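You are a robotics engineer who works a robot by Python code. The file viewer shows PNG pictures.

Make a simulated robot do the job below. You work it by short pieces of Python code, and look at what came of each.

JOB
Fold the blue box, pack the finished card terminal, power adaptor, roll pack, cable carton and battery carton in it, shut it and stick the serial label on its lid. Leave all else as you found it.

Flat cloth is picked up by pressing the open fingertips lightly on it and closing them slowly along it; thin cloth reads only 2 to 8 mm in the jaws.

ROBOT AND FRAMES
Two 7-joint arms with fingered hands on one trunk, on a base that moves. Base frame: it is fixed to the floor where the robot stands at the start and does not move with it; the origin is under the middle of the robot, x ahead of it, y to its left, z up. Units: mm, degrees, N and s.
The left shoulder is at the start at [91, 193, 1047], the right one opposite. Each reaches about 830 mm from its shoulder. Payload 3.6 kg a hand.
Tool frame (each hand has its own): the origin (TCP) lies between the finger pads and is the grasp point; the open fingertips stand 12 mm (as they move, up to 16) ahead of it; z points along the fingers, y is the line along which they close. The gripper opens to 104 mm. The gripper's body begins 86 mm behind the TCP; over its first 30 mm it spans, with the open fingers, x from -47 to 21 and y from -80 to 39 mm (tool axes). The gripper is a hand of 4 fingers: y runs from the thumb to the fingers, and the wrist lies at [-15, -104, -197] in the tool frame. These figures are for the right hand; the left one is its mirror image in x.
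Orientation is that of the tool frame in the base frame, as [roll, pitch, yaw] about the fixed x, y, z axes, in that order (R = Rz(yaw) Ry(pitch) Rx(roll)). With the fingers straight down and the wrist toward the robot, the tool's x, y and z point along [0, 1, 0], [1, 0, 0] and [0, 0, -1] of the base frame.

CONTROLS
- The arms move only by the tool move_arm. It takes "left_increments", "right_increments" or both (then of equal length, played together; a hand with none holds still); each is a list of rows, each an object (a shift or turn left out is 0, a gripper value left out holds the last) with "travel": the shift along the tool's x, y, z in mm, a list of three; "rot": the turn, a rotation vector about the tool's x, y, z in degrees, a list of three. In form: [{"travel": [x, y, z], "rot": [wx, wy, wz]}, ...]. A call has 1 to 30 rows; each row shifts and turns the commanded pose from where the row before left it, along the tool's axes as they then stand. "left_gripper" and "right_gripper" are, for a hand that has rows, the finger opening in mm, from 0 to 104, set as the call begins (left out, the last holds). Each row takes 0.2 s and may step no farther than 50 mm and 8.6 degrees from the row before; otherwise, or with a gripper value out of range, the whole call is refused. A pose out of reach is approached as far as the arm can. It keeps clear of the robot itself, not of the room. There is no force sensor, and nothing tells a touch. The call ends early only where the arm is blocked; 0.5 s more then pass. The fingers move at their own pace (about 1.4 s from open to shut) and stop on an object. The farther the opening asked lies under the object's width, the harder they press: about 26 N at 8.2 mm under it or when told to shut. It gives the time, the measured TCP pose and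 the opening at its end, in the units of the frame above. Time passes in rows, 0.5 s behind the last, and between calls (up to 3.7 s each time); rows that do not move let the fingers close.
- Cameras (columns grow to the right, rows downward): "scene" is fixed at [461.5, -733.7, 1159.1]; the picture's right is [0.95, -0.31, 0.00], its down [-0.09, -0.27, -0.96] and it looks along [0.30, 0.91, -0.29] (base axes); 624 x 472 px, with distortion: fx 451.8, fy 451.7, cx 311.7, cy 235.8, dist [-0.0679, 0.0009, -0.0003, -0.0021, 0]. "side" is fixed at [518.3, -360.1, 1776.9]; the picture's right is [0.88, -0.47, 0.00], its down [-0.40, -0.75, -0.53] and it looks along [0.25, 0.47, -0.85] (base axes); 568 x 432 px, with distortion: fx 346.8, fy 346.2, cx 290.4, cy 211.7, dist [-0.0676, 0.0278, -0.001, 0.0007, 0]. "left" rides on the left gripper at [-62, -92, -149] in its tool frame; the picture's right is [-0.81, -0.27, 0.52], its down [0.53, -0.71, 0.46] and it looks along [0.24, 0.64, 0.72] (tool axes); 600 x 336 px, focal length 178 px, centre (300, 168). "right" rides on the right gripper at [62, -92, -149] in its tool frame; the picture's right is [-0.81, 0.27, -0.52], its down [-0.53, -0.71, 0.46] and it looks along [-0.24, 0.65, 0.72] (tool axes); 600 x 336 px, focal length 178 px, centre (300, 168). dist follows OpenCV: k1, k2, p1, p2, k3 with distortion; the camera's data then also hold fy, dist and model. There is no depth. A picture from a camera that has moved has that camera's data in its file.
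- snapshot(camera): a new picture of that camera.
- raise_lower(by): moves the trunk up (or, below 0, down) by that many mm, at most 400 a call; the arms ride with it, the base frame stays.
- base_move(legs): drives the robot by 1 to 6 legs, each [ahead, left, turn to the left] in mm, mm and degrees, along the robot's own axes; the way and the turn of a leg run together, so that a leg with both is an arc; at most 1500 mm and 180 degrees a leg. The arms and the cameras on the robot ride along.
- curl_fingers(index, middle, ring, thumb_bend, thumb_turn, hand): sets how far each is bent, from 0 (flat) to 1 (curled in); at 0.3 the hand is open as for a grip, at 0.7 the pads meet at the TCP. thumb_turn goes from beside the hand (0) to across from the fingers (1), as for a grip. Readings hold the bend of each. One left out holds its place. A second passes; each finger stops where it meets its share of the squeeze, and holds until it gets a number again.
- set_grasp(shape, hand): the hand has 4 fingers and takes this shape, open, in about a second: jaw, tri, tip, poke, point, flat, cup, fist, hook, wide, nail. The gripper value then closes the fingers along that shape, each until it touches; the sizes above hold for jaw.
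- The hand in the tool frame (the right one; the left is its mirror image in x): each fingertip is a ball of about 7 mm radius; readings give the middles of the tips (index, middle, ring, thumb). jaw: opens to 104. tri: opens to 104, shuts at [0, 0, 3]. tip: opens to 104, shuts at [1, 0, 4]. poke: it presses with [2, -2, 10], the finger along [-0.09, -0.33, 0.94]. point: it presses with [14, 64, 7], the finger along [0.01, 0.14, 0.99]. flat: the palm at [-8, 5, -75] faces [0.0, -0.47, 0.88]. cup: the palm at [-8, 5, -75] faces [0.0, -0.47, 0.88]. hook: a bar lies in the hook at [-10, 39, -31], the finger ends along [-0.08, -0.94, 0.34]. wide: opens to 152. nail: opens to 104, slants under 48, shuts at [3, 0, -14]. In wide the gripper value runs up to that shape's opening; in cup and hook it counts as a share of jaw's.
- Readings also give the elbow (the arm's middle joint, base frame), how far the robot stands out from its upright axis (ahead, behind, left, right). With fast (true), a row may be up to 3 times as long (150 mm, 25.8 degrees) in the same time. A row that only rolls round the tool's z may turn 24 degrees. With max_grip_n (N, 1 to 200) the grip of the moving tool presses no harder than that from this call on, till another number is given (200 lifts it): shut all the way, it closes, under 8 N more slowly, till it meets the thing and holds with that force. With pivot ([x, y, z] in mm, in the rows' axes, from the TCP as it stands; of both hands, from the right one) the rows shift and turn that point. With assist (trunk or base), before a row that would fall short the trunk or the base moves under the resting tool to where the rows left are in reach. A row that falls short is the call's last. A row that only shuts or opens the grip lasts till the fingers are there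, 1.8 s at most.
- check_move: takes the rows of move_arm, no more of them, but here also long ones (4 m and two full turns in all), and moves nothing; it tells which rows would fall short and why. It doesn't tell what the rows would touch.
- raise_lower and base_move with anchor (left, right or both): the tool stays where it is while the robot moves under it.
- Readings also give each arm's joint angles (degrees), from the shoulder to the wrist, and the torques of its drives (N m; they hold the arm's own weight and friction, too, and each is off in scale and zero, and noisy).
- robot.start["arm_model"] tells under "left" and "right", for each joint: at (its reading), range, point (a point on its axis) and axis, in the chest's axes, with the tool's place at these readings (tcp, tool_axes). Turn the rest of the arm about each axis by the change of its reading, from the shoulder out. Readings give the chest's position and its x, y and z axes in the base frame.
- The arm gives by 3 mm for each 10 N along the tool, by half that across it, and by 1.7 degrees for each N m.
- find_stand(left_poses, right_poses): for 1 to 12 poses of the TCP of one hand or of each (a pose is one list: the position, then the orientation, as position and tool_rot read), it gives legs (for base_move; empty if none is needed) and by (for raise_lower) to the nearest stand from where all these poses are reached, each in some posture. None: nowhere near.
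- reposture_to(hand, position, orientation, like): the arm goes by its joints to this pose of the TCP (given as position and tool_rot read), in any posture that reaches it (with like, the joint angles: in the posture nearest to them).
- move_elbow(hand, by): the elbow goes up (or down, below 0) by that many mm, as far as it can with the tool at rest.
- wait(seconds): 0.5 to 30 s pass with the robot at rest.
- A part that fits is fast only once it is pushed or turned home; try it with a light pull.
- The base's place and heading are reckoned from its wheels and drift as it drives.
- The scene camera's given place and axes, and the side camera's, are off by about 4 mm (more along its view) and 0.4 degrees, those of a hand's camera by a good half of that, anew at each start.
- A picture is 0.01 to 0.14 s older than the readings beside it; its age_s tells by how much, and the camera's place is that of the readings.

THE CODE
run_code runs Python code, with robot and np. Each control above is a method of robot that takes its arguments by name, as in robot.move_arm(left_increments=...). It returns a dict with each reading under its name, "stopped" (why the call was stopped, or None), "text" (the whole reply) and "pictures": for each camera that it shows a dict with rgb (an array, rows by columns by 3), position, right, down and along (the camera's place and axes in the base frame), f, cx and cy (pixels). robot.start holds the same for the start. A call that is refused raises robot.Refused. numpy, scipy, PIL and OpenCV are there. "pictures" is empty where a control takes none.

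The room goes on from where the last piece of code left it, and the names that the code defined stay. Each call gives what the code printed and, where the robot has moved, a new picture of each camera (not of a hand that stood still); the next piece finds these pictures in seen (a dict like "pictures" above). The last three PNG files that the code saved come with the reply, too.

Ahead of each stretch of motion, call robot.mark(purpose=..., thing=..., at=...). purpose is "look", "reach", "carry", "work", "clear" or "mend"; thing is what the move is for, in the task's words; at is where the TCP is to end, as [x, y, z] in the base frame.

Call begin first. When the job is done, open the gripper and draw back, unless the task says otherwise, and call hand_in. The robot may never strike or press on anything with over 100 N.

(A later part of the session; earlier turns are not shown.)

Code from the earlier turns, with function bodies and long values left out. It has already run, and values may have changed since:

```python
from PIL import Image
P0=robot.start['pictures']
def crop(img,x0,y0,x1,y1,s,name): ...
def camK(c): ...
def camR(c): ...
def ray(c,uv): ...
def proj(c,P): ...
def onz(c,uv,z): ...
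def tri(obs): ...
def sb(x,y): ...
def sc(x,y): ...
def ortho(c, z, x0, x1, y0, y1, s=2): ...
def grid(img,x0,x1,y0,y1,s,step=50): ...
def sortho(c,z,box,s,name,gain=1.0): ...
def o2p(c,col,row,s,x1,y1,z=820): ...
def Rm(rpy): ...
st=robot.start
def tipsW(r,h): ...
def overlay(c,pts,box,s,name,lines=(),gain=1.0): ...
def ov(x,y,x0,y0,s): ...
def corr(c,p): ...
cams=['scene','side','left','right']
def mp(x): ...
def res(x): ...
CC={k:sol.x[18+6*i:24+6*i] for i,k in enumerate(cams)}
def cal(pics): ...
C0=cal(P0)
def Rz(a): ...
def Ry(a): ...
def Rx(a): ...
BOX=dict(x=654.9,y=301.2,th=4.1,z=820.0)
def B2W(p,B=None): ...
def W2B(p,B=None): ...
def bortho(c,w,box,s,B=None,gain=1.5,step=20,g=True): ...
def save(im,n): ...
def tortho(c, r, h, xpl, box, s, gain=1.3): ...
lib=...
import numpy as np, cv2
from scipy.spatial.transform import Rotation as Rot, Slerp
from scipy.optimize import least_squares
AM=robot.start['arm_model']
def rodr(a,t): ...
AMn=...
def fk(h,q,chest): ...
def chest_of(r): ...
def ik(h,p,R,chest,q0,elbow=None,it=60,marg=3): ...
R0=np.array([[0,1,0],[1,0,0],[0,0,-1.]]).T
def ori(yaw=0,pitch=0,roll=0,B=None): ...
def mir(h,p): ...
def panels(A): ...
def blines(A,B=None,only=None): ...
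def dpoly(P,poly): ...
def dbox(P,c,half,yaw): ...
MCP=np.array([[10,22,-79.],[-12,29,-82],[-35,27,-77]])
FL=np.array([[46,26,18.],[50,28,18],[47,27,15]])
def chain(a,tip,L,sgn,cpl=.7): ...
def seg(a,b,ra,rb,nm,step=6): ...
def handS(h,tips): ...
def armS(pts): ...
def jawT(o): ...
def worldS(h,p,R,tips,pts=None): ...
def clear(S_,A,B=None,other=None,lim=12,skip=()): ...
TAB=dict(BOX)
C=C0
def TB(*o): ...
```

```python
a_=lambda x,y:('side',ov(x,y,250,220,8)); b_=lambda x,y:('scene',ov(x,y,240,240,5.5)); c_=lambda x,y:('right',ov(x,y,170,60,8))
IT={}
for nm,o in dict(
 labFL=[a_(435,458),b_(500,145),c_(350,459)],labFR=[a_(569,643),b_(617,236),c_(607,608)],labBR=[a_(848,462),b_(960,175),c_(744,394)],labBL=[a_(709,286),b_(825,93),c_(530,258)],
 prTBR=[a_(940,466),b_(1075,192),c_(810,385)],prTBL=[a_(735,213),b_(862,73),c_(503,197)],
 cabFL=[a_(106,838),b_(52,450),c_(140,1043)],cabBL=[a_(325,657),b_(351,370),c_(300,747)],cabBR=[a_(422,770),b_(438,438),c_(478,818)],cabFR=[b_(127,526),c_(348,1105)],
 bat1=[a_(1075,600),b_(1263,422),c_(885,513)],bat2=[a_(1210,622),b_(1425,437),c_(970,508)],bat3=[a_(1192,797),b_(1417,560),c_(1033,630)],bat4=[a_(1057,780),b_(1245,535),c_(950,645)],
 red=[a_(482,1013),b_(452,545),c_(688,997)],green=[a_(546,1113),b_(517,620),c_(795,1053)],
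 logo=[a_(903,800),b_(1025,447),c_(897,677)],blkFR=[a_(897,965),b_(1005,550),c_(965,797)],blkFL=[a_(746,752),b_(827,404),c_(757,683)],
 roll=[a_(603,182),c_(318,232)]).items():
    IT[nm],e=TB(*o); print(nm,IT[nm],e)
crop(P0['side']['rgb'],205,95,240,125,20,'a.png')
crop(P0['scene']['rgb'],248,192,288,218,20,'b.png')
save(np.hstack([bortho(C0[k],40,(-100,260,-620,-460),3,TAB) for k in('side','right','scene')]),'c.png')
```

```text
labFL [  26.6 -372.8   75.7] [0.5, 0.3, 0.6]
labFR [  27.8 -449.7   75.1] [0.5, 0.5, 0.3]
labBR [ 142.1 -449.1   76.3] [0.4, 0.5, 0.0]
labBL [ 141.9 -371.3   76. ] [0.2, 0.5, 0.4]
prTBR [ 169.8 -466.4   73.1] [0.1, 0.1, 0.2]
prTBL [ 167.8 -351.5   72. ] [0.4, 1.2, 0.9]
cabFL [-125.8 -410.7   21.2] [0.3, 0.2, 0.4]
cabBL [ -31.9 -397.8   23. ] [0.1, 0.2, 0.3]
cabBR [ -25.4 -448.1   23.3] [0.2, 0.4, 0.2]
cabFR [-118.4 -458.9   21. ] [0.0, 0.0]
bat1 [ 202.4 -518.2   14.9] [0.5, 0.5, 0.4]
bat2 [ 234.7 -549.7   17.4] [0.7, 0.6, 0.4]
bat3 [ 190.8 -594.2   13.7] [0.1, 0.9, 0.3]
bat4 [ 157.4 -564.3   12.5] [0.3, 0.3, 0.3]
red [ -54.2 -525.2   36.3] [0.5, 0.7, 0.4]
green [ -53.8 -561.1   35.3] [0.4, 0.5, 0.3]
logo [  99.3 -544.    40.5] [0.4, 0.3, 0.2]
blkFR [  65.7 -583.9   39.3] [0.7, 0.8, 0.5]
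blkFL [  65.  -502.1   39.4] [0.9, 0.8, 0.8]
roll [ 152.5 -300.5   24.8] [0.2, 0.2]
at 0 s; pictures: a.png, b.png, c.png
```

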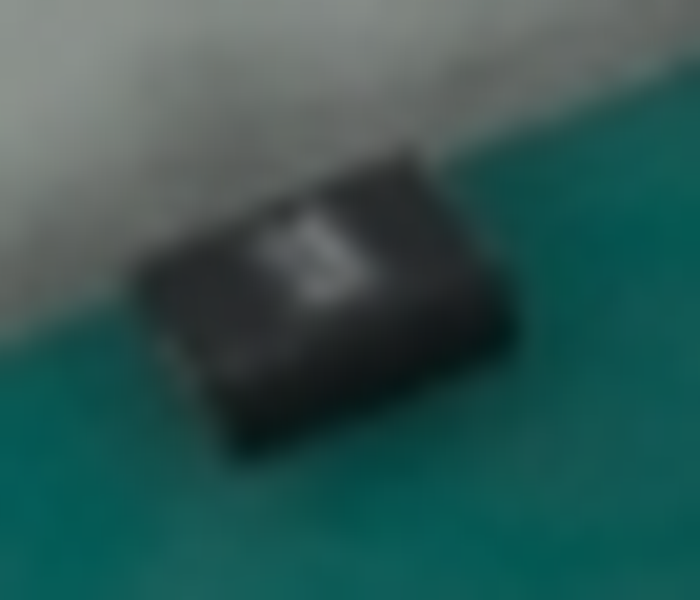

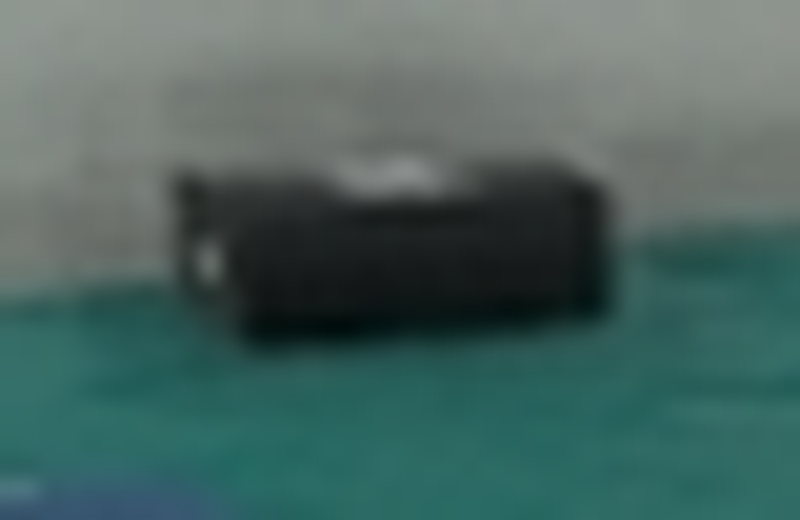

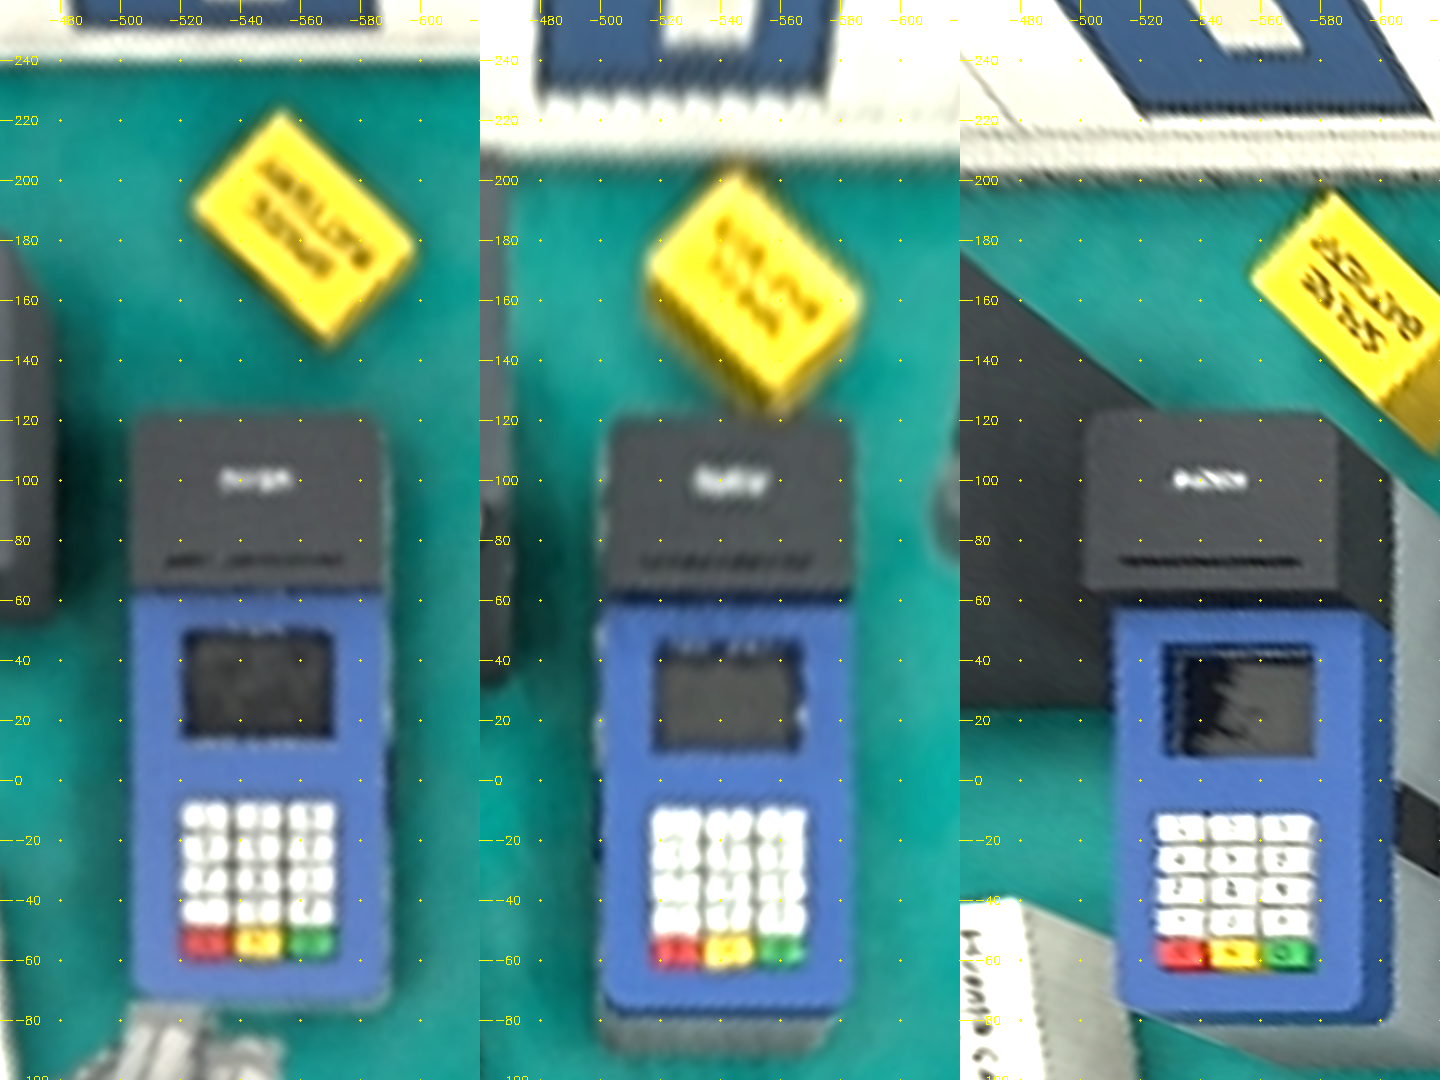

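```python
OBST=dict(table=((132,-102,-20),(316,548,20),0),wallL=((0,560,0),(2000,100,2000),0),wallB=((560,0,0),(100,2000,2000),0),
 printer=((112,-410,37),(58,59,37),0),label=((84,-411,76),(58,39,.5),0),cable=((-75.4,-429,11.5),(47.5,25,11.5),7.6),terminal=((25,-544,20),(98,43,20),0),
 battery=((196.3,-556.6,7.5),(22.5,31,7.5),-45),rolls=((152,-300,12.5),(26,29,12.5),10),adaptor=((150,407,14),(34,23,14),0))
STAND=np.array([[260,-222,2],[260,-640,2],[404,-640,263],[404,-222,263.]])
def shifted(du,dv,B=None):
    B=B or TAB; p=B2W([du,dv,0],B); return dict(x=p[0],y=p[1],th=B['th'],z=B['z'])
B1=shifted(-144,-40)
def at(h,pt,tool_pt,R,B=None):
    """TCP pose that puts tool_pt (given for the right hand) at box point pt"""
    return B2W(pt,B)-R@mir(h,tool_pt),R
IDX=np.array([12,101,-36.]); STK=np.array([IDX,[-11,20,-35],[-27,22,-35],[38,10,-45]])
KP=[('left',(69,40,10),(0,0,3),(-30,0),jawT(0)),('left',(-75,0,10),(0,0,3),(-45,0),jawT(0)),('left',(0,50,10),(0,0,3),(-45,15),jawT(0)),
('right',(182,-105,14),IDX,(75,0),STK),('right',(182,-105,14),IDX,(90,0),STK),('right',(60,-105,95),IDX,(90,15),STK),('right',(30,-120,45),IDX,(90,0),STK),
('right',(-140,-60,-12),IDX,(50,28),STK),('right',(-60,-60,55),IDX,(50,20),STK),('right',(-55,-230,-12),IDX,(30,28),STK),('right',(-10,-60,100),IDX,(80,0),STK),('right',(0,-129,35),(0,0,0),(90,0),jawT(100)),
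('right',(0,-50,10),(0,0,3),(45,15),jawT(0)),('left',(100,190,45),IDX,(-60,-10),STK),('left',(0,129,35),(0,0,0),(-90,0),jawT(100))]
def chest_guess(u,v,lift):
    bow=35.5*np.sqrt(max(0,1-lift/261.))*.8+35.5*.2*(1-lift/261)
    R=Rz(4.1)@Ry(bow); return B2W([u+75*bow/35.5,v,1058-820+lift],TAB),R
for u,v,lift in[(-560,-70,180),(-530,-70,200),(-580,-70,100)]:
    ch=chest_guess(u,v,lift); print('---',u,v,lift)
    for h,pt,tp,(yw,pi),tips in KP:
        p,R=at(h,pt,tp,ori(yw,pi),B1); s=1 if h=='left' else -1
        el=ch[0]+ch[1]@[50,s*330,-250]
        q,e,pts=ik(h,p,R,ch,st[h+'_joint angles'],el,80)
        print(h,pt,yw,'err %.0f'%e,np.round(q).astype(int),'elb',np.round(W2B(pts[3],TAB)),clear(worldS(h,p,R,tips,pts),None,lim=25))
```

```text
--- -560 -70 180
left (69, 40, 10) -30 err 0 [ 34  18 -28 107  23 -74   3] elb [-397.  208.  130.] table/index3:2
left (-75, 0, 10) -45 err 0 [ 17  23 -34 130  20 -77   0] elb [-484.  230.  118.] table/ring3:9
left (0, 50, 10) -45 err 0 [ 14  27 -18 120  40 -55 -19] elb [-497.  255.  128.] table/thumb3:1
right (182, -105, 14) 75 err 31 [ 101   27 -144   52 -161  -39 -118] elb [-222. -388.  351.] table/middle2:-4
right (182, -105, 14) 90 err 44 [  84   13 -144    5 -161  -72 -120] elb [-231. -316.  265.] table/middle2:-4
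right (60, -105, 95) 90 err 26 [ 109   40 -144   74 -161  -48 -134] elb [-252. -449.  391.] 
right (30, -120, 45) 90 err 71 [ 113   49 -144  106 -138    1 -169] elb [-284. -487.  409.] 
right (-140, -60, -12) 50 err 29 [   4   56  -51  109 -161   -8 -169] elb [-533. -510.  221.] 
right (-60, -60, 55) 50 err 0 [   7   58  -40  127 -158   19 -169] elb [-517. -518.  231.] 
right (-55, -230, -12) 30 err 0 [ -19   51  -17  103 -161  -14 -168] elb [-603. -500.  234.] table/index3:8
right (-10, -60, 100) 80 err 30 [ 125   48 -144  122 -120   13 -169] elb [-285. -484.  452.] 
right (0, -129, 35) 90 err 39 [ 120   38 -144  115 -124    7 -169] elb [-248. -443.  440.] table/middle3:24
right (0, -50, 10) 45 err 0 [  30   36  -46  119 -155   47 -169] elb [-427. -430.  158.] table/thumb3:1
left (100, 190, 45) -60 err 0 [ 37  33   1  88  56 -94 -57] elb [-389.  291.  174.] 
left (0, 129, 35) -90 err 0 [ 34  27 -11 103  66 -98 -64] elb [-399.  258.  149.] table/middle3:24
--- -530 -70 200
left (69, 40, 10) -30 err 0 [ 27  20 -29 110  21 -71   5] elb [-396.  217.  146.] table/index3:2
left (-75, 0, 10) -45 err 0 [ 10  26 -37 130  17 -72   2] elb [-480.  245.  144.] table/ring3:9
left (0, 50, 10) -45 err 0 [  6  29 -20 120  39 -50 -19] elb [-496.  265.  154.] table/thumb3:1
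right (182, -105, 14) 75 err 26 [  98   29 -144   58 -161  -34 -121] elb [-202. -398.  372.] table/middle2:-4
right (182, -105, 14) 90 err 40 [  79   13 -144    5 -161  -72 -121] elb [-213. -316.  274.] table/middle2:-4
right (60, -105, 95) 90 err 24 [ 104   42 -144   79 -161  -44 -138] elb [-235. -459.  405.] 
right (30, -120, 45) 90 err 62 [ 108   50 -144  106 -140    1 -169] elb [-264. -491.  417.] 
right (-140, -60, -12) 50 err 37 [   1   55  -55  105 -161  -13 -169] elb [-511. -506.  237.] 
right (-60, -60, 55) 50 err 4 [  -1   58  -40  125 -161   15 -169] elb [-507. -516.  251.] 
right (-55, -230, -12) 30 err 4 [ -22   50  -19   98 -161  -19 -169] elb [-583. -496.  252.] table/index3:8
right (-10, -60, 100) 80 err 22 [ 118   50 -144  123 -124   13 -169] elb [-264. -490.  457.] 
right (0, -129, 35) 90 err 30 [ 114   39 -144  115 -127    7 -169] elb [-225. -446.  445.] table/middle3:24
right (0, -50, 10) 45 err 0 [  22   36  -45  120 -159   44 -169] elb [-428. -430.  172.] table/thumb3:1
left (100, 190, 45) -60 err 0 [ 28  32   4  92  55 -93 -58] elb [-390.  288.  182.] 
left (0, 129, 35) -90 err 0 [ 25  27 -10 106  65 -96 -65] elb [-402.  260.  162.] table/middle3:24
--- -580 -70 100
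left (69, 40, 10) -30 err 0 [ 49  17 -25 115  26 -89   5] elb [-365.  202.   61.] table/index3:2
left (-75, 0, 10) -45 err 0 [ 33  18 -29 139  24 -96   2] elb [-446.  203.   32.] table/ring3:9
left (0, 50, 10) -45 err 0 [ 28  26 -14 130  41 -71 -12] elb [-469.  251.   46.] table/thumb3:1
right (182, -105, 14) 75 err 50 [ 121   33 -144   65 -161  -37 -117] elb [-235. -420.  324.] table/middle2:-4
right (182, -105, 14) 90 err 52 [ 100   14 -144    5 -161  -82 -114] elb [-219. -323.  217.] table/middle2:-4
right (60, -105, 95) 90 err 47 [ 127   44 -144   80 -161  -51 -129] elb [-269. -467.  346.] 
right (30, -120, 45) 90 err 89 [ 136   52 -144  119 -129   14 -169] elb [-304. -498.  373.] 
right (-140, -60, -12) 50 err 22 [  -2   62  -34  128 -161    3 -169] elb [-562. -529.  175.] 
right (-60, -60, 55) 50 err 0 [  12   63  -28  141 -149   31 -169] elb [-520. -533.  172.] 
right (-55, -230, -12) 30 err 58 [ 109   90 -144  115 -129  -25 -169] elb [-494. -575.  304.] table/index3:8
right (-10, -60, 100) 80 err 44 [ 148   50 -144  131 -110   21 -169] elb [-313. -492.  419.] 
right (0, -129, 35) 90 err 52 [ 142   41 -144  125 -116   14 -169] elb [-272. -452.  415.] table/middle3:24
right (0, -50, 10) 45 err 0 [  43   34  -38  129 -149   63 -169] elb [-410. -422.   77.] table/thumb3:1
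left (100, 190, 45) -60 err 0 [  53   38   -1   94   62 -102  -48] elb [-371.  313.  119.] 
left (0, 129, 35) -90 err 0 [  50   29  -10  109   74 -105  -53] elb [-369.  270.   89.] table/middle3:24
at 0 s; pictures: none, as the robot has not moved
```

```python
QN=np.array([25,28,-20,110,40,-70,-10.])
for u,v,lift in[(-560,-70,180),(-530,-70,180)]:
    ch=chest_guess(u,v,lift); print('---',u,v,lift)
    for h,pt,tp,(yw,pi),tips in KP:
        if h=='left': continue
        p,R=at(h,pt,tp,ori(yw,pi),B1); s=1 if h=='left' else -1
        el=ch[0]+ch[1]@[50,s*330,-250]
        q,e,pts=ik(h,p,R,ch,QN,el,80)
        print(h,pt,yw,'err %.0f'%e,np.round(q).astype(int),'elb',np.round(W2B(pts[3],TAB)),clear(worldS(h,p,R,tips,pts),None,lim=25))
def rpy(R): return Rot.from_matrix(R).as_euler('xyz',degrees=True)
def pl(p,R): return [float(x) for x in np.r_[p,rpy(R)]]
LP=[pl(*at(h,pt,tp,ori(*o),B1)) for h,pt,tp,o,_ in KP if h=='left']; RP=[pl(*at(h,pt,tp,ori(*o),B1)) for h,pt,tp,o,_ in KP if h=='right']
r=robot.find_stand(left_poses=LP,right_poses=RP); print(r)
print(B2W([-550,-70,0],TAB))
```

```text
--- -560 -70 180
right (182, -105, 14) 75 err 0 [ 62  19 -22  48  64 -77 -77] elb [-276. -351.  215.] table/middle2:-4
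right (182, -105, 14) 90 err 18 [  83    9  -29    5   69  -78 -108] elb [-211. -298.  305.] table/middle2:-4
right (60, -105, 95) 90 err 0 [ 46  26 -13  76  81 -92 -80] elb [-346. -395.  176.] 
right (30, -120, 45) 90 err 0 [ 40  27 -12  87  66 -96 -74] elb [-371. -397.  161.] 
right (-140, -60, -12) 50 err 0 [ -8  50 -41 111  27   7 -10] elb [-578. -489.  209.] 
right (-60, -60, 55) 50 err 0 [-11  33 -11 127  54 -39 -39] elb [-605. -427.  165.] 
right (-55, -230, -12) 30 err 0 [-21  46 -10 103 -10  14  38] elb [-621. -482.  221.] table/index3:8
right (-10, -60, 100) 80 err 0 [ 31  26 -11 114  63 -96 -47] elb [-412. -397.  143.] 
right (0, -129, 35) 90 err 0 [ 36  23 -19 104  62 -95 -57] elb [-385. -375.  144.] table/middle3:24
right (0, -50, 10) 45 err 0 [ 19  23 -29 119  29 -55  -9] elb [-473. -373.  120.] table/thumb3:1
--- -530 -70 180
right (182, -105, 14) 75 err 0 [ 54  21 -20  61  63 -79 -72] elb [-278. -366.  190.] table/middle2:-4
right (182, -105, 14) 90 err 0 [ 71  15 -25  31  66 -83 -97] elb [-214. -332.  249.] table/middle2:-4
right (60, -105, 95) 90 err 0 [ 40  28 -10  84  81 -92 -77] elb [-344. -402.  163.] 
right (30, -120, 45) 90 err 0 [ 34  28  -9  95  67 -96 -72] elb [-369. -403.  152.] 
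right (-140, -60, -12) 50 err 0 [-14  50 -40 112  32   9 -18] elb [-566. -491.  218.] 
right (-60, -60, 55) 50 err 0 [-17  35 -11 130  52 -35 -39] elb [-598. -437.  183.] 
right (-55, -230, -12) 30 err 0 [-27  45  -8 104  -5  16  30] elb [-611. -480.  233.] table/index3:8
right (-10, -60, 100) 80 err 0 [ 26  27  -9 121  63 -96 -46] elb [-408. -401.  138.] 
right (0, -129, 35) 90 err 0 [ 31  24 -17 111  62 -95 -55] elb [-380. -381.  137.] table/middle3:24
right (0, -50, 10) 45 err 0 [ 14  25 -30 124  26 -54  -6] elb [-467. -382.  122.] table/thumb3:1
{'stopped': None, 'text': 'legs: [[225.0, 75.0, 0.0], [0.0, 0.0, 15.0]]\nby: 200.0', 'legs': [[225.0, 75.0, 0.0], [0.0, 0.0, 15.0]], 'by': 200.0, 'pictures': {}}
[111.3 192.1 820. ]
at 0 s; pictures: scene, side
```

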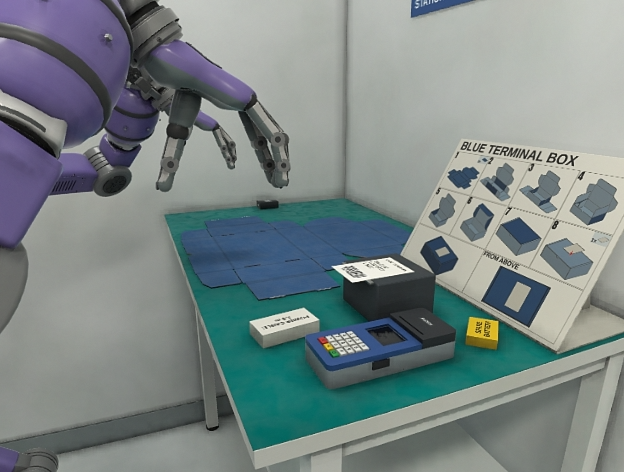

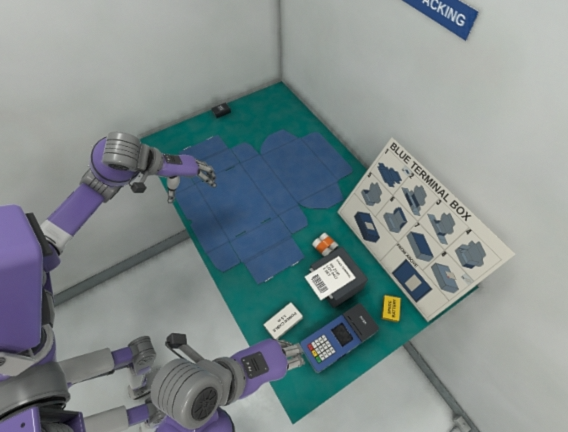

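```python
lib2=r'''
LAST={}; CMD={}; LOG=[]
def note(r,sync=()):
    global LAST
    LAST=r; LOG.append({k:v for k,v in r.items() if k not in('pictures','text')})
    for h in sync: CMD[h]=meas(h)
    if r.get('stopped'): print('STOPPED:',r['stopped'])
    return r
def meas(h,r=None):
    r=r or LAST
    return np.array(r[h+'_position'],float),Rm(r[h+'_tool_rot'])
def tipsR(h,r=None):
    r=r or LAST
    return mir(h,r[h+'_fingertips'])
def status(hs=('left','right'),B=None):
    r=LAST
    for h in hs:
        p,R=meas(h); pc,Rc=CMD[h]
        print(h,'tcp',W2B(p,B),'meas-cmd',(p-pc)@Rz((B or BOX)['th']),'rot',np.degrees(Rot.from_matrix(R@Rc.T).as_rotvec())@Rz((B or BOX)['th']),r[h+'_shape'],'open',r[h+'_opening'],'bend',r[h+'_bend'])
        print('   tips',np.round(W2B(tipsW(r,h),B),1).tolist(),'tool',np.round(tipsR(h),1).tolist())
        print('   q',np.round(r[h+'_joint angles']).astype(int),'tq',r[h+'_joint torques'],'elbow',W2B(r[h+'_elbow'],TAB))
    print('t',r['clock'],'chest',W2B(r['chest position'],TAB),'bow %.1f'%np.degrees(np.arcsin(-r['chest axes'][0][2])),'base',r['robot x, y, heading'])
def lerp(a,b,t):
    return a[0]+(b[0]-a[0])*t, Rot.from_rotvec(Rot.from_matrix(b[1]@a[1].T).as_rotvec()*t).as_matrix()@a[1]
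def dense(ps,rnd=0,n=24):
    out=[ps[0]]
    if rnd<=0 or len(ps)<3:
        for a,b in zip(ps[:-1],ps[1:]): out+=[lerp(a,b,t) for t in np.linspace(0,1,3)[1:]]
        return out
    for a,b,c in zip(ps[:-2],ps[1:-1],ps[2:]):
        t1=min(.5,rnd/max(1e-6,np.linalg.norm(a[0]-b[0]))); t2=min(.5,rnd/max(1e-6,np.linalg.norm(c[0]-b[0])))
        A_,C_=lerp(b,a,t1),lerp(b,c,t2)
        out+=[lerp(lerp(A_,b,t),lerp(b,C_,t),t) for t in np.linspace(0,1,9)]
    return out+[ps[-1]]
def pdist(a,b,v,w): return max(np.linalg.norm(a[0]-b[0])/v,np.degrees(Rot.from_matrix(a[1].T@b[1]).magnitude())/w)
def traj(start,ps,v=35,w=7,rnd=0,n=None,ease=True):
    """poses, one per row; v mm and w deg per row at most"""
    D_=dense([start]+list(ps),rnd); s=np.r_[0,np.cumsum([pdist(a,b,v,w)+1e-9 for a,b in zip(D_[:-1],D_[1:])])]
    if n is None:
        n=max(1,int(np.ceil(s[-1]+(1.2 if ease and s[-1]>1.5 else 0))))
    sp=np.ones(n)
    if ease and n>=4: sp[0]=.5; sp[-1]=.35
    u=np.cumsum(sp)/sp.sum()*s[-1]; out=[]
    for x in u:
        i=min(len(s)-2,max(0,np.searchsorted(s,x)-1)); out.append(lerp(D_[i],D_[i+1],min(1,(x-s[i])/(s[i+1]-s[i]))))
    return out
def torows(start,T_):
    rows=[];a=start
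    for b in T_:
        rows.append(dict(travel=[float(x) for x in a[1].T@(b[0]-a[0])],rot=[float(x) for x in np.degrees(Rot.from_matrix(a[1].T@b[1]).as_rotvec())])); a=b
    return rows
def play(left=None,right=None,lg=None,rg=None,**kw):
    TT={h:list(t) for h,t in(('left',left),('right',right)) if t}
    n=max(len(t) for t in TT.values())
    for t in TT.values(): t+=[t[-1]]*(n-len(t))
    for i in range(0,n,30):
        a=dict(kw)
        for h,t in TT.items():
            a[h+'_increments']=torows(CMD[h],t[i:i+30])
            g=lg if h=='left' else rg
            if g is not None and i==0: a[h+'_gripper']=float(g)
        r=note(robot.move_arm(**a))
        for h,t in TT.items(): CMD[h]=t[i:i+30][-1]
        if r.get('stopped'): print(r['text'][:600]); return r
    return r
def chk(left=None,right=None):
    a={}
    for h,t in(('left',left),('right',right)):
        if t:
            if len(t)>30: t=[t[int(round(i))] for i in np.linspace(0,len(t)-1,30)]
            r=robot.check_move(**{h+'_increments':torows(CMD[h],t)}); print(h,'check:',r['text'][:700])
def sim(h,T_,tips,A=None,B=None,other=None,lim=10,skip=(),every=1,q=None,quiet=False):
    q=np.array(LAST[h+'_joint angles'] if q is None else q); ch=chest_of(LAST); s=1 if h=='left' else -1
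    for i,(p,R) in enumerate(T_):
        if i%every and i!=len(T_)-1: continue
        q,e,pts=ik(h,p,R,ch,q,ch[0]+ch[1]@[50,s*330,-250],30)
        c=clear(worldS(h,p,R,tips[i] if np.ndim(tips)==3 else tips,pts),A[i] if isinstance(A,list) else A,B,other,lim,skip)
        if not quiet or c or e>2: print(i,'e%.0f'%e,np.round(q).astype(int),c)
    return q
def nowS(h):
    p,R=meas(h); return worldS(h,p,R,tipsR(h),fk(h,LAST[h+'_joint angles'],chest_of(LAST))[2])
def mark(purpose,thing,p): robot.mark(purpose=purpose,thing=thing,at=[float(x) for x in (p[0] if isinstance(p,tuple) else p)])
def snap(*ks):
    out={}
    for k in ks or('scene','side','left','right'):
        r=robot.snapshot(camera=k); out[k]=corr(r['pictures'][k],CC[k])
    return out
'''
open('lib2.py','w').write(lib2); exec(lib2)
note(st,('left','right'))
mark('reach','blue box',B2W([-75,0,10],TAB))
r=note(robot.raise_lower(by=180,anchor='both'),('left','right')); status(B=TAB); print(r['text'])
```

```text
left tcp [-125.2  -59.   213.3] meas-cmd [0. 0. 0.] rot [0. 0. 0.] jaw open 103.3 bend [0.3, 0.3, 0.3, 0.3, 0.97]
   tips [[-68.6, -70.0, 210.0], [-66.0, -52.3, 208.8], [-63.7, -35.2, 213.7], [-183.5, -54.8, 211.5]] tool [[7.0, 57.3, 3.3], [-10.8, 58.6, 4.5], [-28.0, 59.7, -0.4], [-0.1, -58.4, 1.8]]
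   q [ 74  52 -39 114  48 -89  42] tq [13.98, 4.0, 7.72, 1.79, -0.16, 0.53, 0.28] elbow [-412.1  153.6  295.8]
right tcp [-178.1 -537.7  260.4] meas-cmd [0. 0. 0.] rot [0. 0. 0.] jaw open 103.7 bend [0.3, 0.3, 0.3, 0.3, 0.97]
   tips [[-119.9, -535.9, 256.7], [-119.8, -552.8, 256.5], [-121.4, -569.5, 259.5], [-237.4, -533.6, 258.5]] tool [[6.0, 57.9, 3.6], [-10.9, 59.2, 3.8], [-27.6, 58.8, 0.8], [-0.1, -59.4, 2.0]]
   q [  87   60  -48  116 -121   88 -134] tq [11.0, 3.19, 7.35, -0.58, -0.59, -0.58, 0.05] elbow [-486.7 -721.3  348.3]
t 3.4 chest [-636.9 -256.3  413.2] bow 22.6 base [-1.8, 4.4, 0.1]
clock: 3.4
left_position: [534.2, 233.4, 1033.3]
left_tool_rot: [-180.0, 0.1, 90.1]
left_opening: 103.3
left_shape: jaw
left_bend: [0.3, 0.3, 0.3, 0.3, 0.97]
left_fingertips: [[-7.0, 57.3, 3.3], [10.8, 58.6, 4.5], [28.0, 59.7, -0.4], [0.1, -58.4, 1.8]]
left_joint angles: [73.9, 51.6, -39.0, 113.7, 48.3, -88.8, 42.3]
left_joint torques: [13.98, 4.0, 7.72, 1.79, -0.16, 0.53, 0.28]
left_elbow: [232.9, 424.9, 1115.8]
right_position: [515.7, -247.9, 1080.4]
right_tool_rot: [-179.9, 0.0, 90.0]
right_opening: 103.7
right_shape: jaw
right_bend: [0.3, 0.3, 0.3, 0.3, 0.97]
right_fingertips: [[6.0, 57.9, 3.6], [-10.9, 59.2, 3.8], [-27.6, 58.8, 0.8], [-0.1, -59.4, 2.0]]
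right_joint angles: [87.2, 60.1, -48.4, 116.4, -121.0, 87.6, -133.9]
right_joint torques: [11.0, 3.19, 7.35, -0.58, -0.59, -0.58, 0.05]
right_elbow: [221.0, -453.1, 1168.3]
trunk travel left (down, up): [-455.0, 81.0]
robot x, y, heading: [-1.8, 4.4, 0.1]
stands out: [609.0, 260.0, 504.0, 529.0]
chest position: [38.0, 0.0, 1233.2]
chest axes: [[0.9231, 0.0, -0.3845], [0.0, 1.0, 0.0], [0.3845, 0.0, 0.9231]]
at 3 s; pictures: scene, side
```

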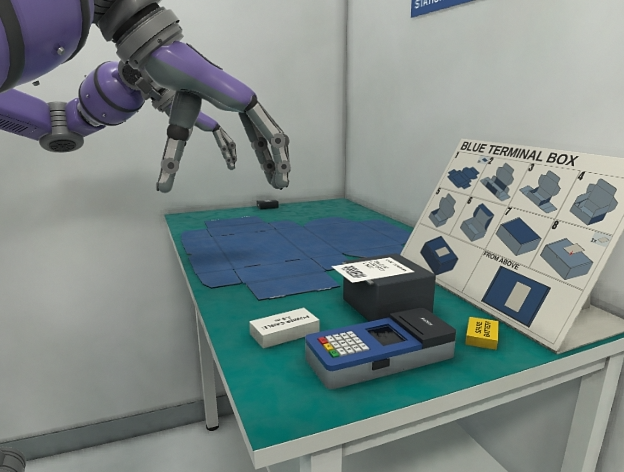

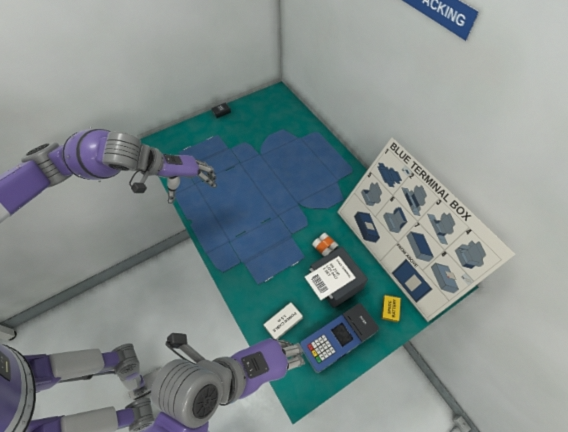

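```python
mark('reach','blue box',B2W([-75,0,10],TAB))
r=note(robot.move_elbow(hand='left',by=-130),('left',)); status(('left',),TAB); print(r['stands out'])
tgt=B2W([-535,-85,0],TAB); print(tgt)
if r['stands out'][2]<485:
    r=note(robot.base_move(legs=[[float(tgt[0]+1.8+6),float(tgt[1]-4.4-4.5),4.0]]),('left','right')); status(B=TAB); print(r['stands out'])
```

```text
left tcp [-125.5  -58.7  213.8] meas-cmd [0. 0. 0.] rot [0. 0. 0.] jaw open 103.3 bend [0.3, 0.3, 0.3, 0.3, 0.97]
   tips [[-68.8, -69.7, 210.6], [-66.3, -52.0, 209.4], [-64.0, -34.9, 214.2], [-183.8, -54.5, 211.9]] tool [[7.0, 57.3, 3.3], [-10.8, 58.6, 4.5], [-28.0, 59.7, -0.4], [-0.1, -58.4, 1.8]]
   q [  59   13    1  114   14 -112    5] tq [14.02, 2.34, 1.82, 3.99, 0.09, 0.81, 0.34] elbow [-397.8   -7.1  177.3]
t 5.1 chest [-636.9 -256.1  413.2] bow 22.6 base [-1.8, 4.4, 0.1]
[609.0, 260.0, 323.0, 528.0]
[127.3 178.2 820. ]
left tcp [  2.7 141.7 213.6] meas-cmd [0. 0. 0.] rot [0. 0. 0.] jaw open 103.3 bend [0.3, 0.3, 0.3, 0.3, 0.97]
   tips [[60.0, 134.7, 210.4], [61.3, 152.5, 209.2], [62.4, 169.7, 214.1], [-55.7, 141.8, 211.7]] tool [[7.0, 57.3, 3.3], [-10.8, 58.6, 4.5], [-28.0, 59.7, -0.4], [-0.1, -58.4, 1.8]]
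   q [  59   13    1  114   14 -112    5] tq [13.79, 2.17, 1.99, 3.78, 0.21, 0.76, 0.32] elbow [-274.   172.5  174.1]
right tcp [ -16.1 -339.4  261.1] meas-cmd [0. 0. 0.] rot [0. 0. 0.] jaw open 103.7 bend [0.3, 0.3, 0.3, 0.3, 0.97]
   tips [[41.8, -333.3, 257.5], [43.1, -350.2, 257.3], [42.7, -366.9, 260.3], [-75.5, -339.6, 259.1]] tool [[6.0, 57.9, 3.6], [-10.9, 59.2, 3.8], [-27.6, 58.8, 0.8], [-0.1, -59.4, 2.0]]
   q [  87   60  -48  116 -121   88 -134] tq [10.74, 3.48, 7.15, -0.42, -0.67, -0.62, -0.05] elbow [-310.2 -542.7  346.4]
t 7.6 chest [-494.7  -89.5  413. ] bow 22.6 base [129.3, 174.6, 4.2]
[610.0, 260.0, 324.0, 528.0]
at 8 s; pictures: scene, right, left, side
```

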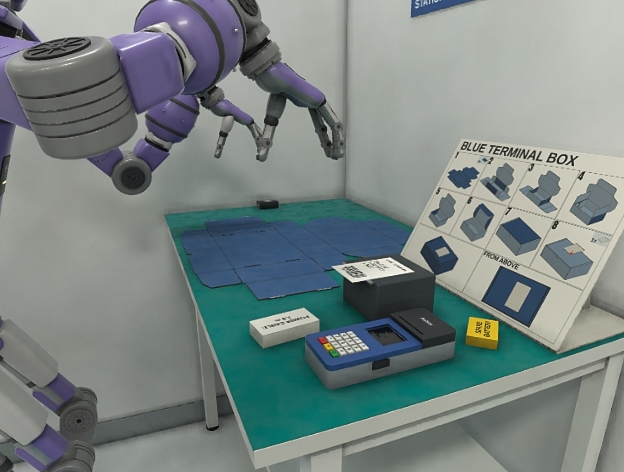

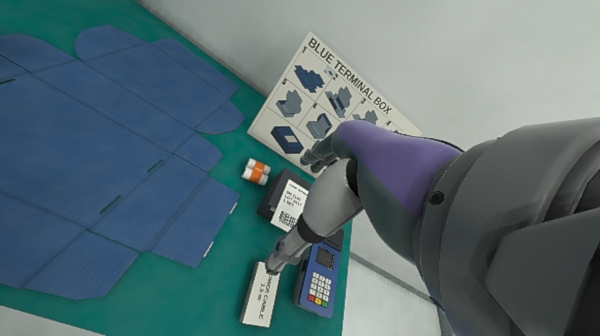

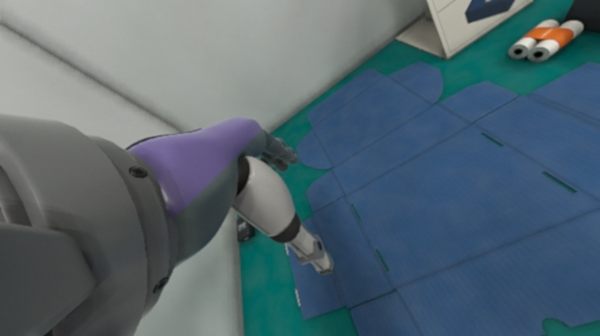

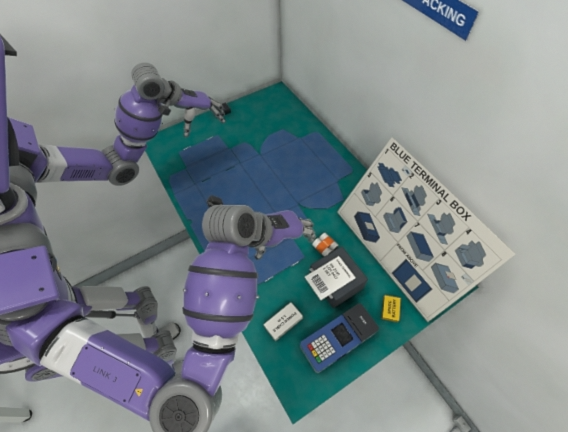

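```python
lib3=r'''
from scipy.ndimage import map_coordinates
def blueness(c):
    a=np.asarray(c['rgb'],float); return (a[...,2]-a[...,1])/(a[...,2]+a[...,1]+10)
def greenish(px): return (px[...,1]>1.5*px[...,0]+5)&(px[...,1]>px[...,2]-4)
def bluish(px): return (px[...,2]>1.22*px[...,1])&(px[...,2]>1.4*px[...,0])
half=[(-167.5,12),(-167.5,129),(-161,188),(-150,211),(-89,211),(-84,213),(-81,299),(81,299),(84,213),(89,211),(150,211),(161,188),(165.5,134),(171,134),(188,162),(237,192.5),(302,192.5),(331,121),(335,118),(398,116),(411,103)]
OUT=np.array(half+[(u,-v) for u,v in half[::-1]],float)
def outline_pts(poly=OUT,step=8):
    P=[];N=[]
    for a,b in zip(poly[:-1],poly[1:]):
        L=np.linalg.norm(b-a)
        if L<20: continue
        t=(b-a)/L
        for s in np.arange(6,L-5,step):
            p=a+t*s
            if abs(p[1])>295 and 24<abs(p[0])<66: continue
            P.append([p[0],p[1],1.5]); N.append([-t[1],t[0],0])
    P,N=np.array(P),np.array(N)
    if N[0]@[-1,0,0]<0: N=-N
    return P,N
def find_edges(c,Pw,Nw,rng=5):
    """Nw points from blue to green"""
    b=blueness(c); rgb=np.asarray(c['rgb'],float); uv=proj(c,Pw); Tw=np.cross(Nw,[0,0,1.]); out=[]
    t=proj(c,Pw+Tw)-uv; nn=proj(c,Pw+Nw)-uv
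    for i in range(len(Pw)):
        if np.isnan(uv[i]).any() or not(8<uv[i,0]<b.shape[1]-8 and 8<uv[i,1]<b.shape[0]-8): continue
        n=np.array([-t[i,1],t[i,0]]); n/=np.linalg.norm(n); n*=np.sign(n@nn[i])
        s=np.arange(-rng,rng+.1,.25); xy=uv[i]+s[:,None]*n
        px=np.stack([map_coordinates(rgb[...,k],xy[[0,-1]].T[::-1],order=1) for k in range(3)],-1)
        if not(bluish(px[0]) and greenish(px[1])): continue
        v=map_coordinates(b,xy.T[::-1],order=1); m=(v[:3].mean()+v[-3:].mean())/2
        j=np.where((v[:-1]>m)&(v[1:]<=m))[0]
        if len(j)!=1: continue
        j=j[0]; out.append((i,uv[i]+n*(s[j]+.25*(v[j]-m)/(v[j]-v[j+1])),n))
    return out
def fit_flat(cs,B,sel=None,freez=False,rngs=(6,4,3.5),pr=True):
    P,N=outline_pts()
    if sel is not None: k=sel(P); P,N=P[k],N[k]
    B=dict(B)
    for rg in rngs:
        E=[(c,find_edges(c,B2W(P,B),N@Rz(B['th']).T,rg)) for c in cs]; E=[(c,e) for c,e in E if e]
        def f(x):
            Bb=dict(x=B['x']+x[0],y=B['y']+x[1],th=B['th']+x[2],z=B['z']+(x[3] if freez else 0))
            return np.concatenate([((proj(c,B2W(P[[a[0] for a in e]],Bb))-np.array([a[1] for a in e]))*np.array([a[2] for a in e])).sum(1) for c,e in E]+[x*1e-2])
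        s=least_squares(f,np.zeros(4),loss='soft_l1',f_scale=.4); x=s.x
        B=dict(x=B['x']+x[0],y=B['y']+x[1],th=B['th']+x[2],z=B['z']+(x[3] if freez else 0))
    if pr: print('fit',{k:round(float(v),2) for k,v in B.items()},'inTAB',W2B([B['x'],B['y'],B['z']],TAB),'n',[len(e) for c,e in E],'med %.2f'%np.median(np.abs(s.fun)))
    return B
'''
open('lib3.py','w').write(lib3); exec(lib3)
for k in cams: print(k,end=' '); fit_flat([C0[k]],TAB)
C1=cal(seen)
for k in cams: print(k,end=' '); fit_flat([C1[k]],TAB)
for k in('left','right'): fit_flat([C0[k]],TAB,freez=True);fit_flat([C1[k]],TAB,freez=True)
fit_flat([C1['left'],C1['right']],TAB,freez=True)
save(np.vstack([overlay(C1[k],[],(0,0,600,336),2.5,None,blines({},TAB)) for k in('left','right')]),'a.png')
```

```text
scene fit {'x': 656.83, 'y': 303.07, 'th': 3.9, 'z': 820.0} inTAB [2.1 1.7 0. ] n [178] med 0.21
side fit {'x': 655.36, 'y': 301.02, 'th': 4.15, 'z': 820.0} inTAB [ 0.4 -0.2  0. ] n [202] med 0.12
left fit {'x': 655.07, 'y': 301.32, 'th': 4.08, 'z': 820.0} inTAB [0.2 0.1 0. ] n [178] med 0.16
right fit {'x': 655.77, 'y': 301.22, 'th': 4.05, 'z': 820.0} inTAB [ 0.9 -0.   0. ] n [93] med 0.18
scene fit {'x': 656.81, 'y': 303.53, 'th': 3.88, 'z': 820.0} inTAB [2.1 2.2 0. ] n [177] med 0.17
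side fit {'x': 655.32, 'y': 301.47, 'th': 4.11, 'z': 820.0} inTAB [0.4 0.2 0. ] n [193] med 0.11
left fit {'x': 653.2, 'y': 299.81, 'th': 4.01, 'z': 820.0} inTAB [-1.8 -1.3  0. ] n [148] med 0.16
right fit {'x': 655.65, 'y': 300.66, 'th': 4.18, 'z': 820.0} inTAB [ 0.7 -0.6  0. ] n [157] med 0.41
fit {'x': 654.72, 'y': 301.57, 'th': 4.06, 'z': 821.23} inTAB [-0.2  0.4  1.2] n [179] med 0.13
fit {'x': 652.72, 'y': 299.97, 'th': 3.98, 'z': 821.42} inTAB [-2.3 -1.1  1.4] n [147] med 0.16
fit {'x': 655.22, 'y': 300.59, 'th': 4.04, 'z': 820.97} inTAB [ 0.3 -0.6  1. ] n [93] med 0.13
fit {'x': 655.06, 'y': 300.06, 'th': 4.15, 'z': 822.82} inTAB [ 0.1 -1.2  2.8] n [158] med 0.18
fit {'x': 654.17, 'y': 299.71, 'th': 4.22, 'z': 822.2} inTAB [-0.8 -1.4  2.2] n [147, 157] med 0.29
at 8 s; pictures: a.png
```

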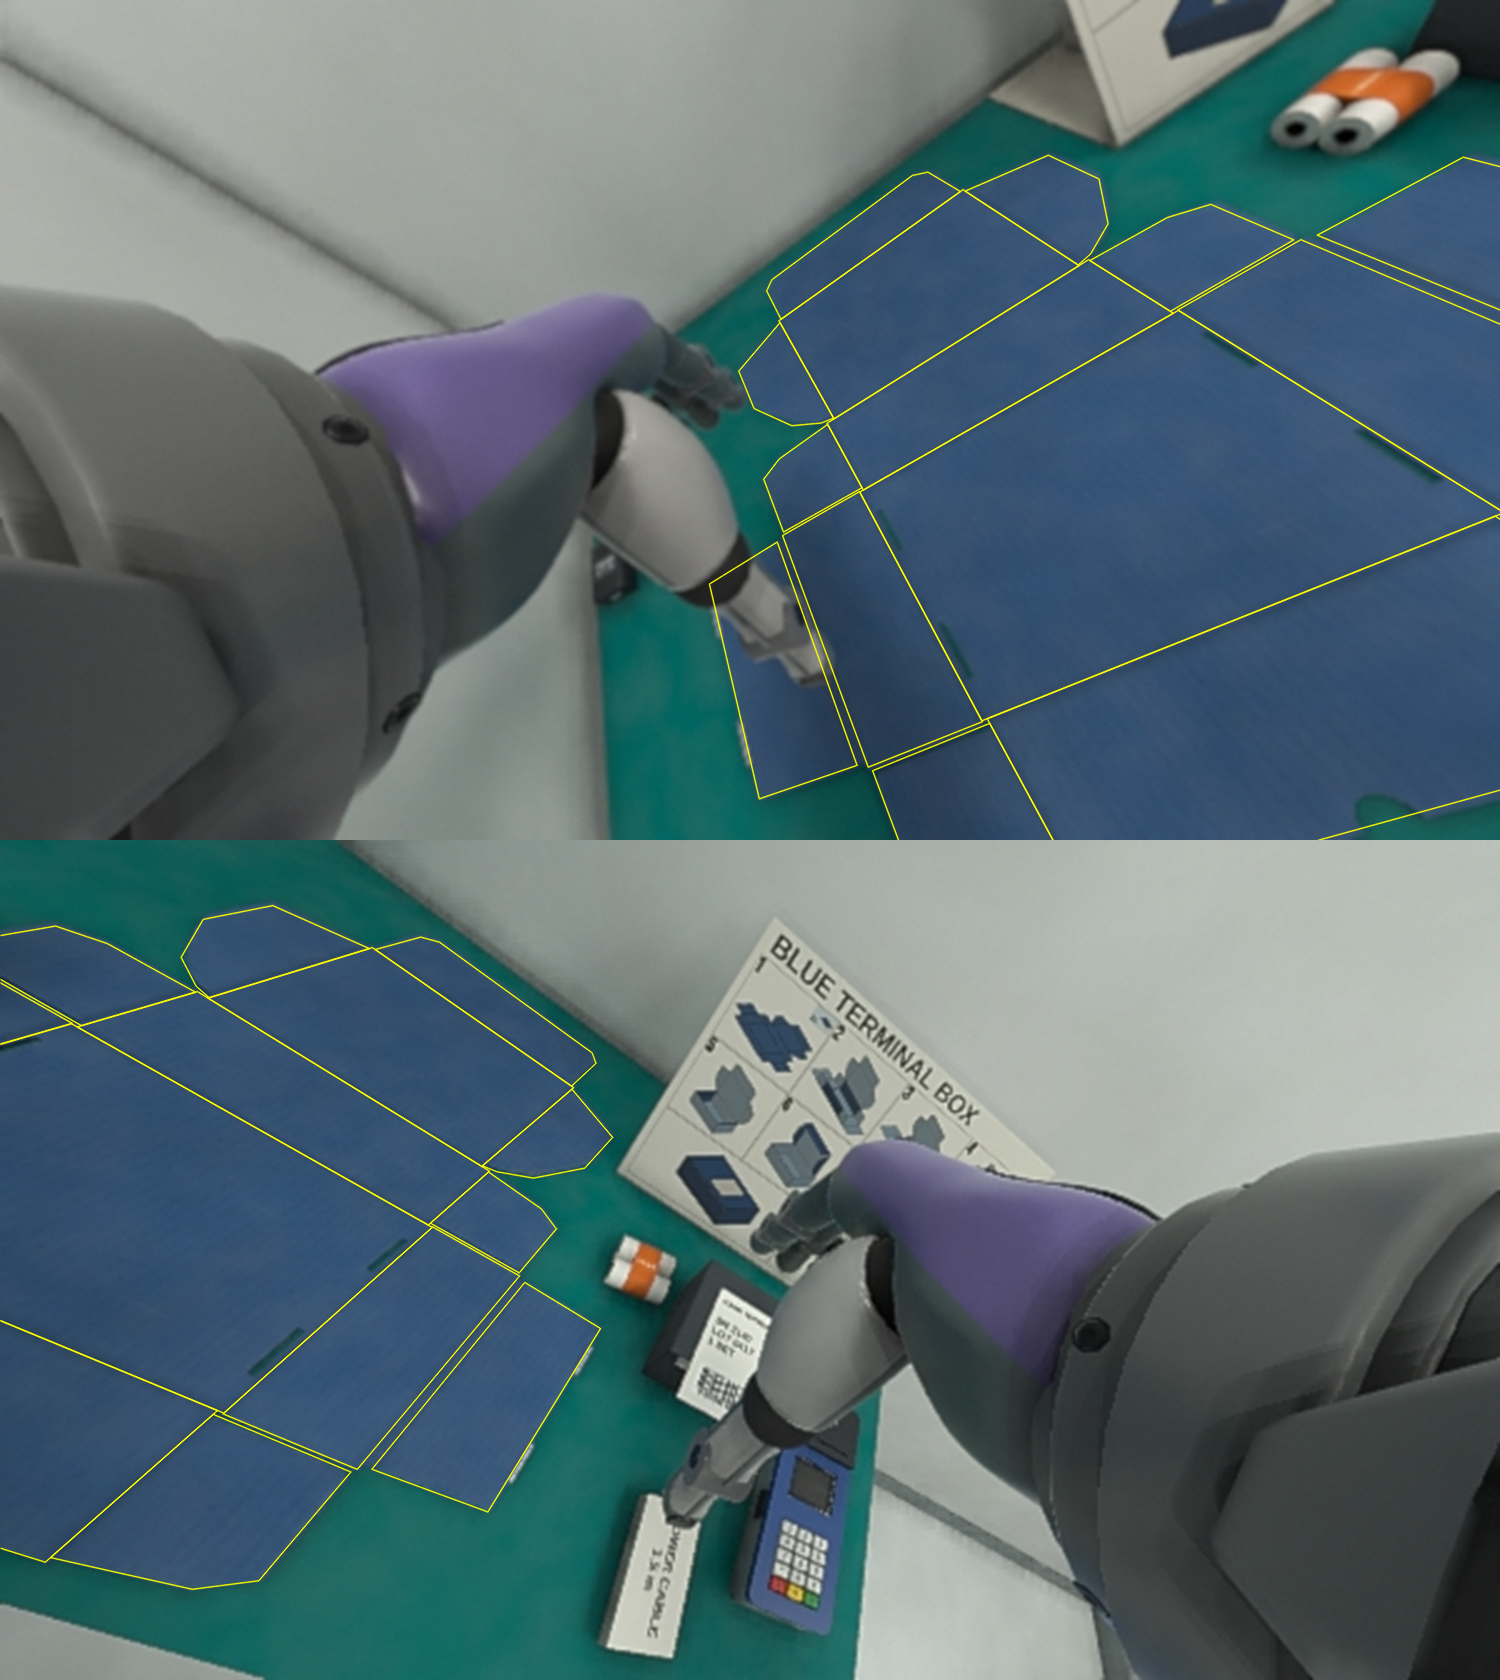

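```python
BOX=dict(TAB); BOX['x']-=0.5; BOX['y']-=1.0
mark('reach','blue box',B2W([30,-260,90],TAB))
r=note(robot.curl_fingers(hand='right',index=0,middle=0,ring=0,thumb_bend=0,thumb_turn=0)); status(('right',),TAB)
C=snap('scene','side','right')
S_=nowS('right')
save(tortho(C['scene'],LAST,'right',-8,(-160,140,-200,30),4.5),'a.png')
overlay(C['side'],[list(c)+[r_] for c,r_ in zip(S_[0],S_[1])][::2],(190,180,370,300),7,'b.png')
crop(C['right']['rgb'],150,40,450,336,4,'c.png')
```

```text
right tcp [ -16.2 -339.5  261.2] meas-cmd [-0.1 -0.1  0.1] rot [0. 0. 0.] fingers open 135.5 bend [0.22, 0.07, 0.0, 0.13, 0.69]
   tips [[53.7, -330.3, 263.4], [80.9, -350.2, 273.3], [80.7, -371.7, 284.8], [-92.4, -294.6, 275.3]] tool [[9.1, 69.9, -2.2], [-10.9, 97.1, -12.1], [-32.4, 96.9, -23.6], [45.0, -76.1, -14.1]]
   q [  87   60  -48  116 -121   88 -134] tq [10.51, 3.03, 7.19, -0.64, -0.63, -0.67, 0.01] elbow [-311.6 -543.4  350.5]
t 8.8 chest [-494.9  -89.6  413.1] bow 22.6 base [129.5, 174.8, 4.2]
at 9 s; pictures: scene, right, side, a.png, b.png, c.png
```

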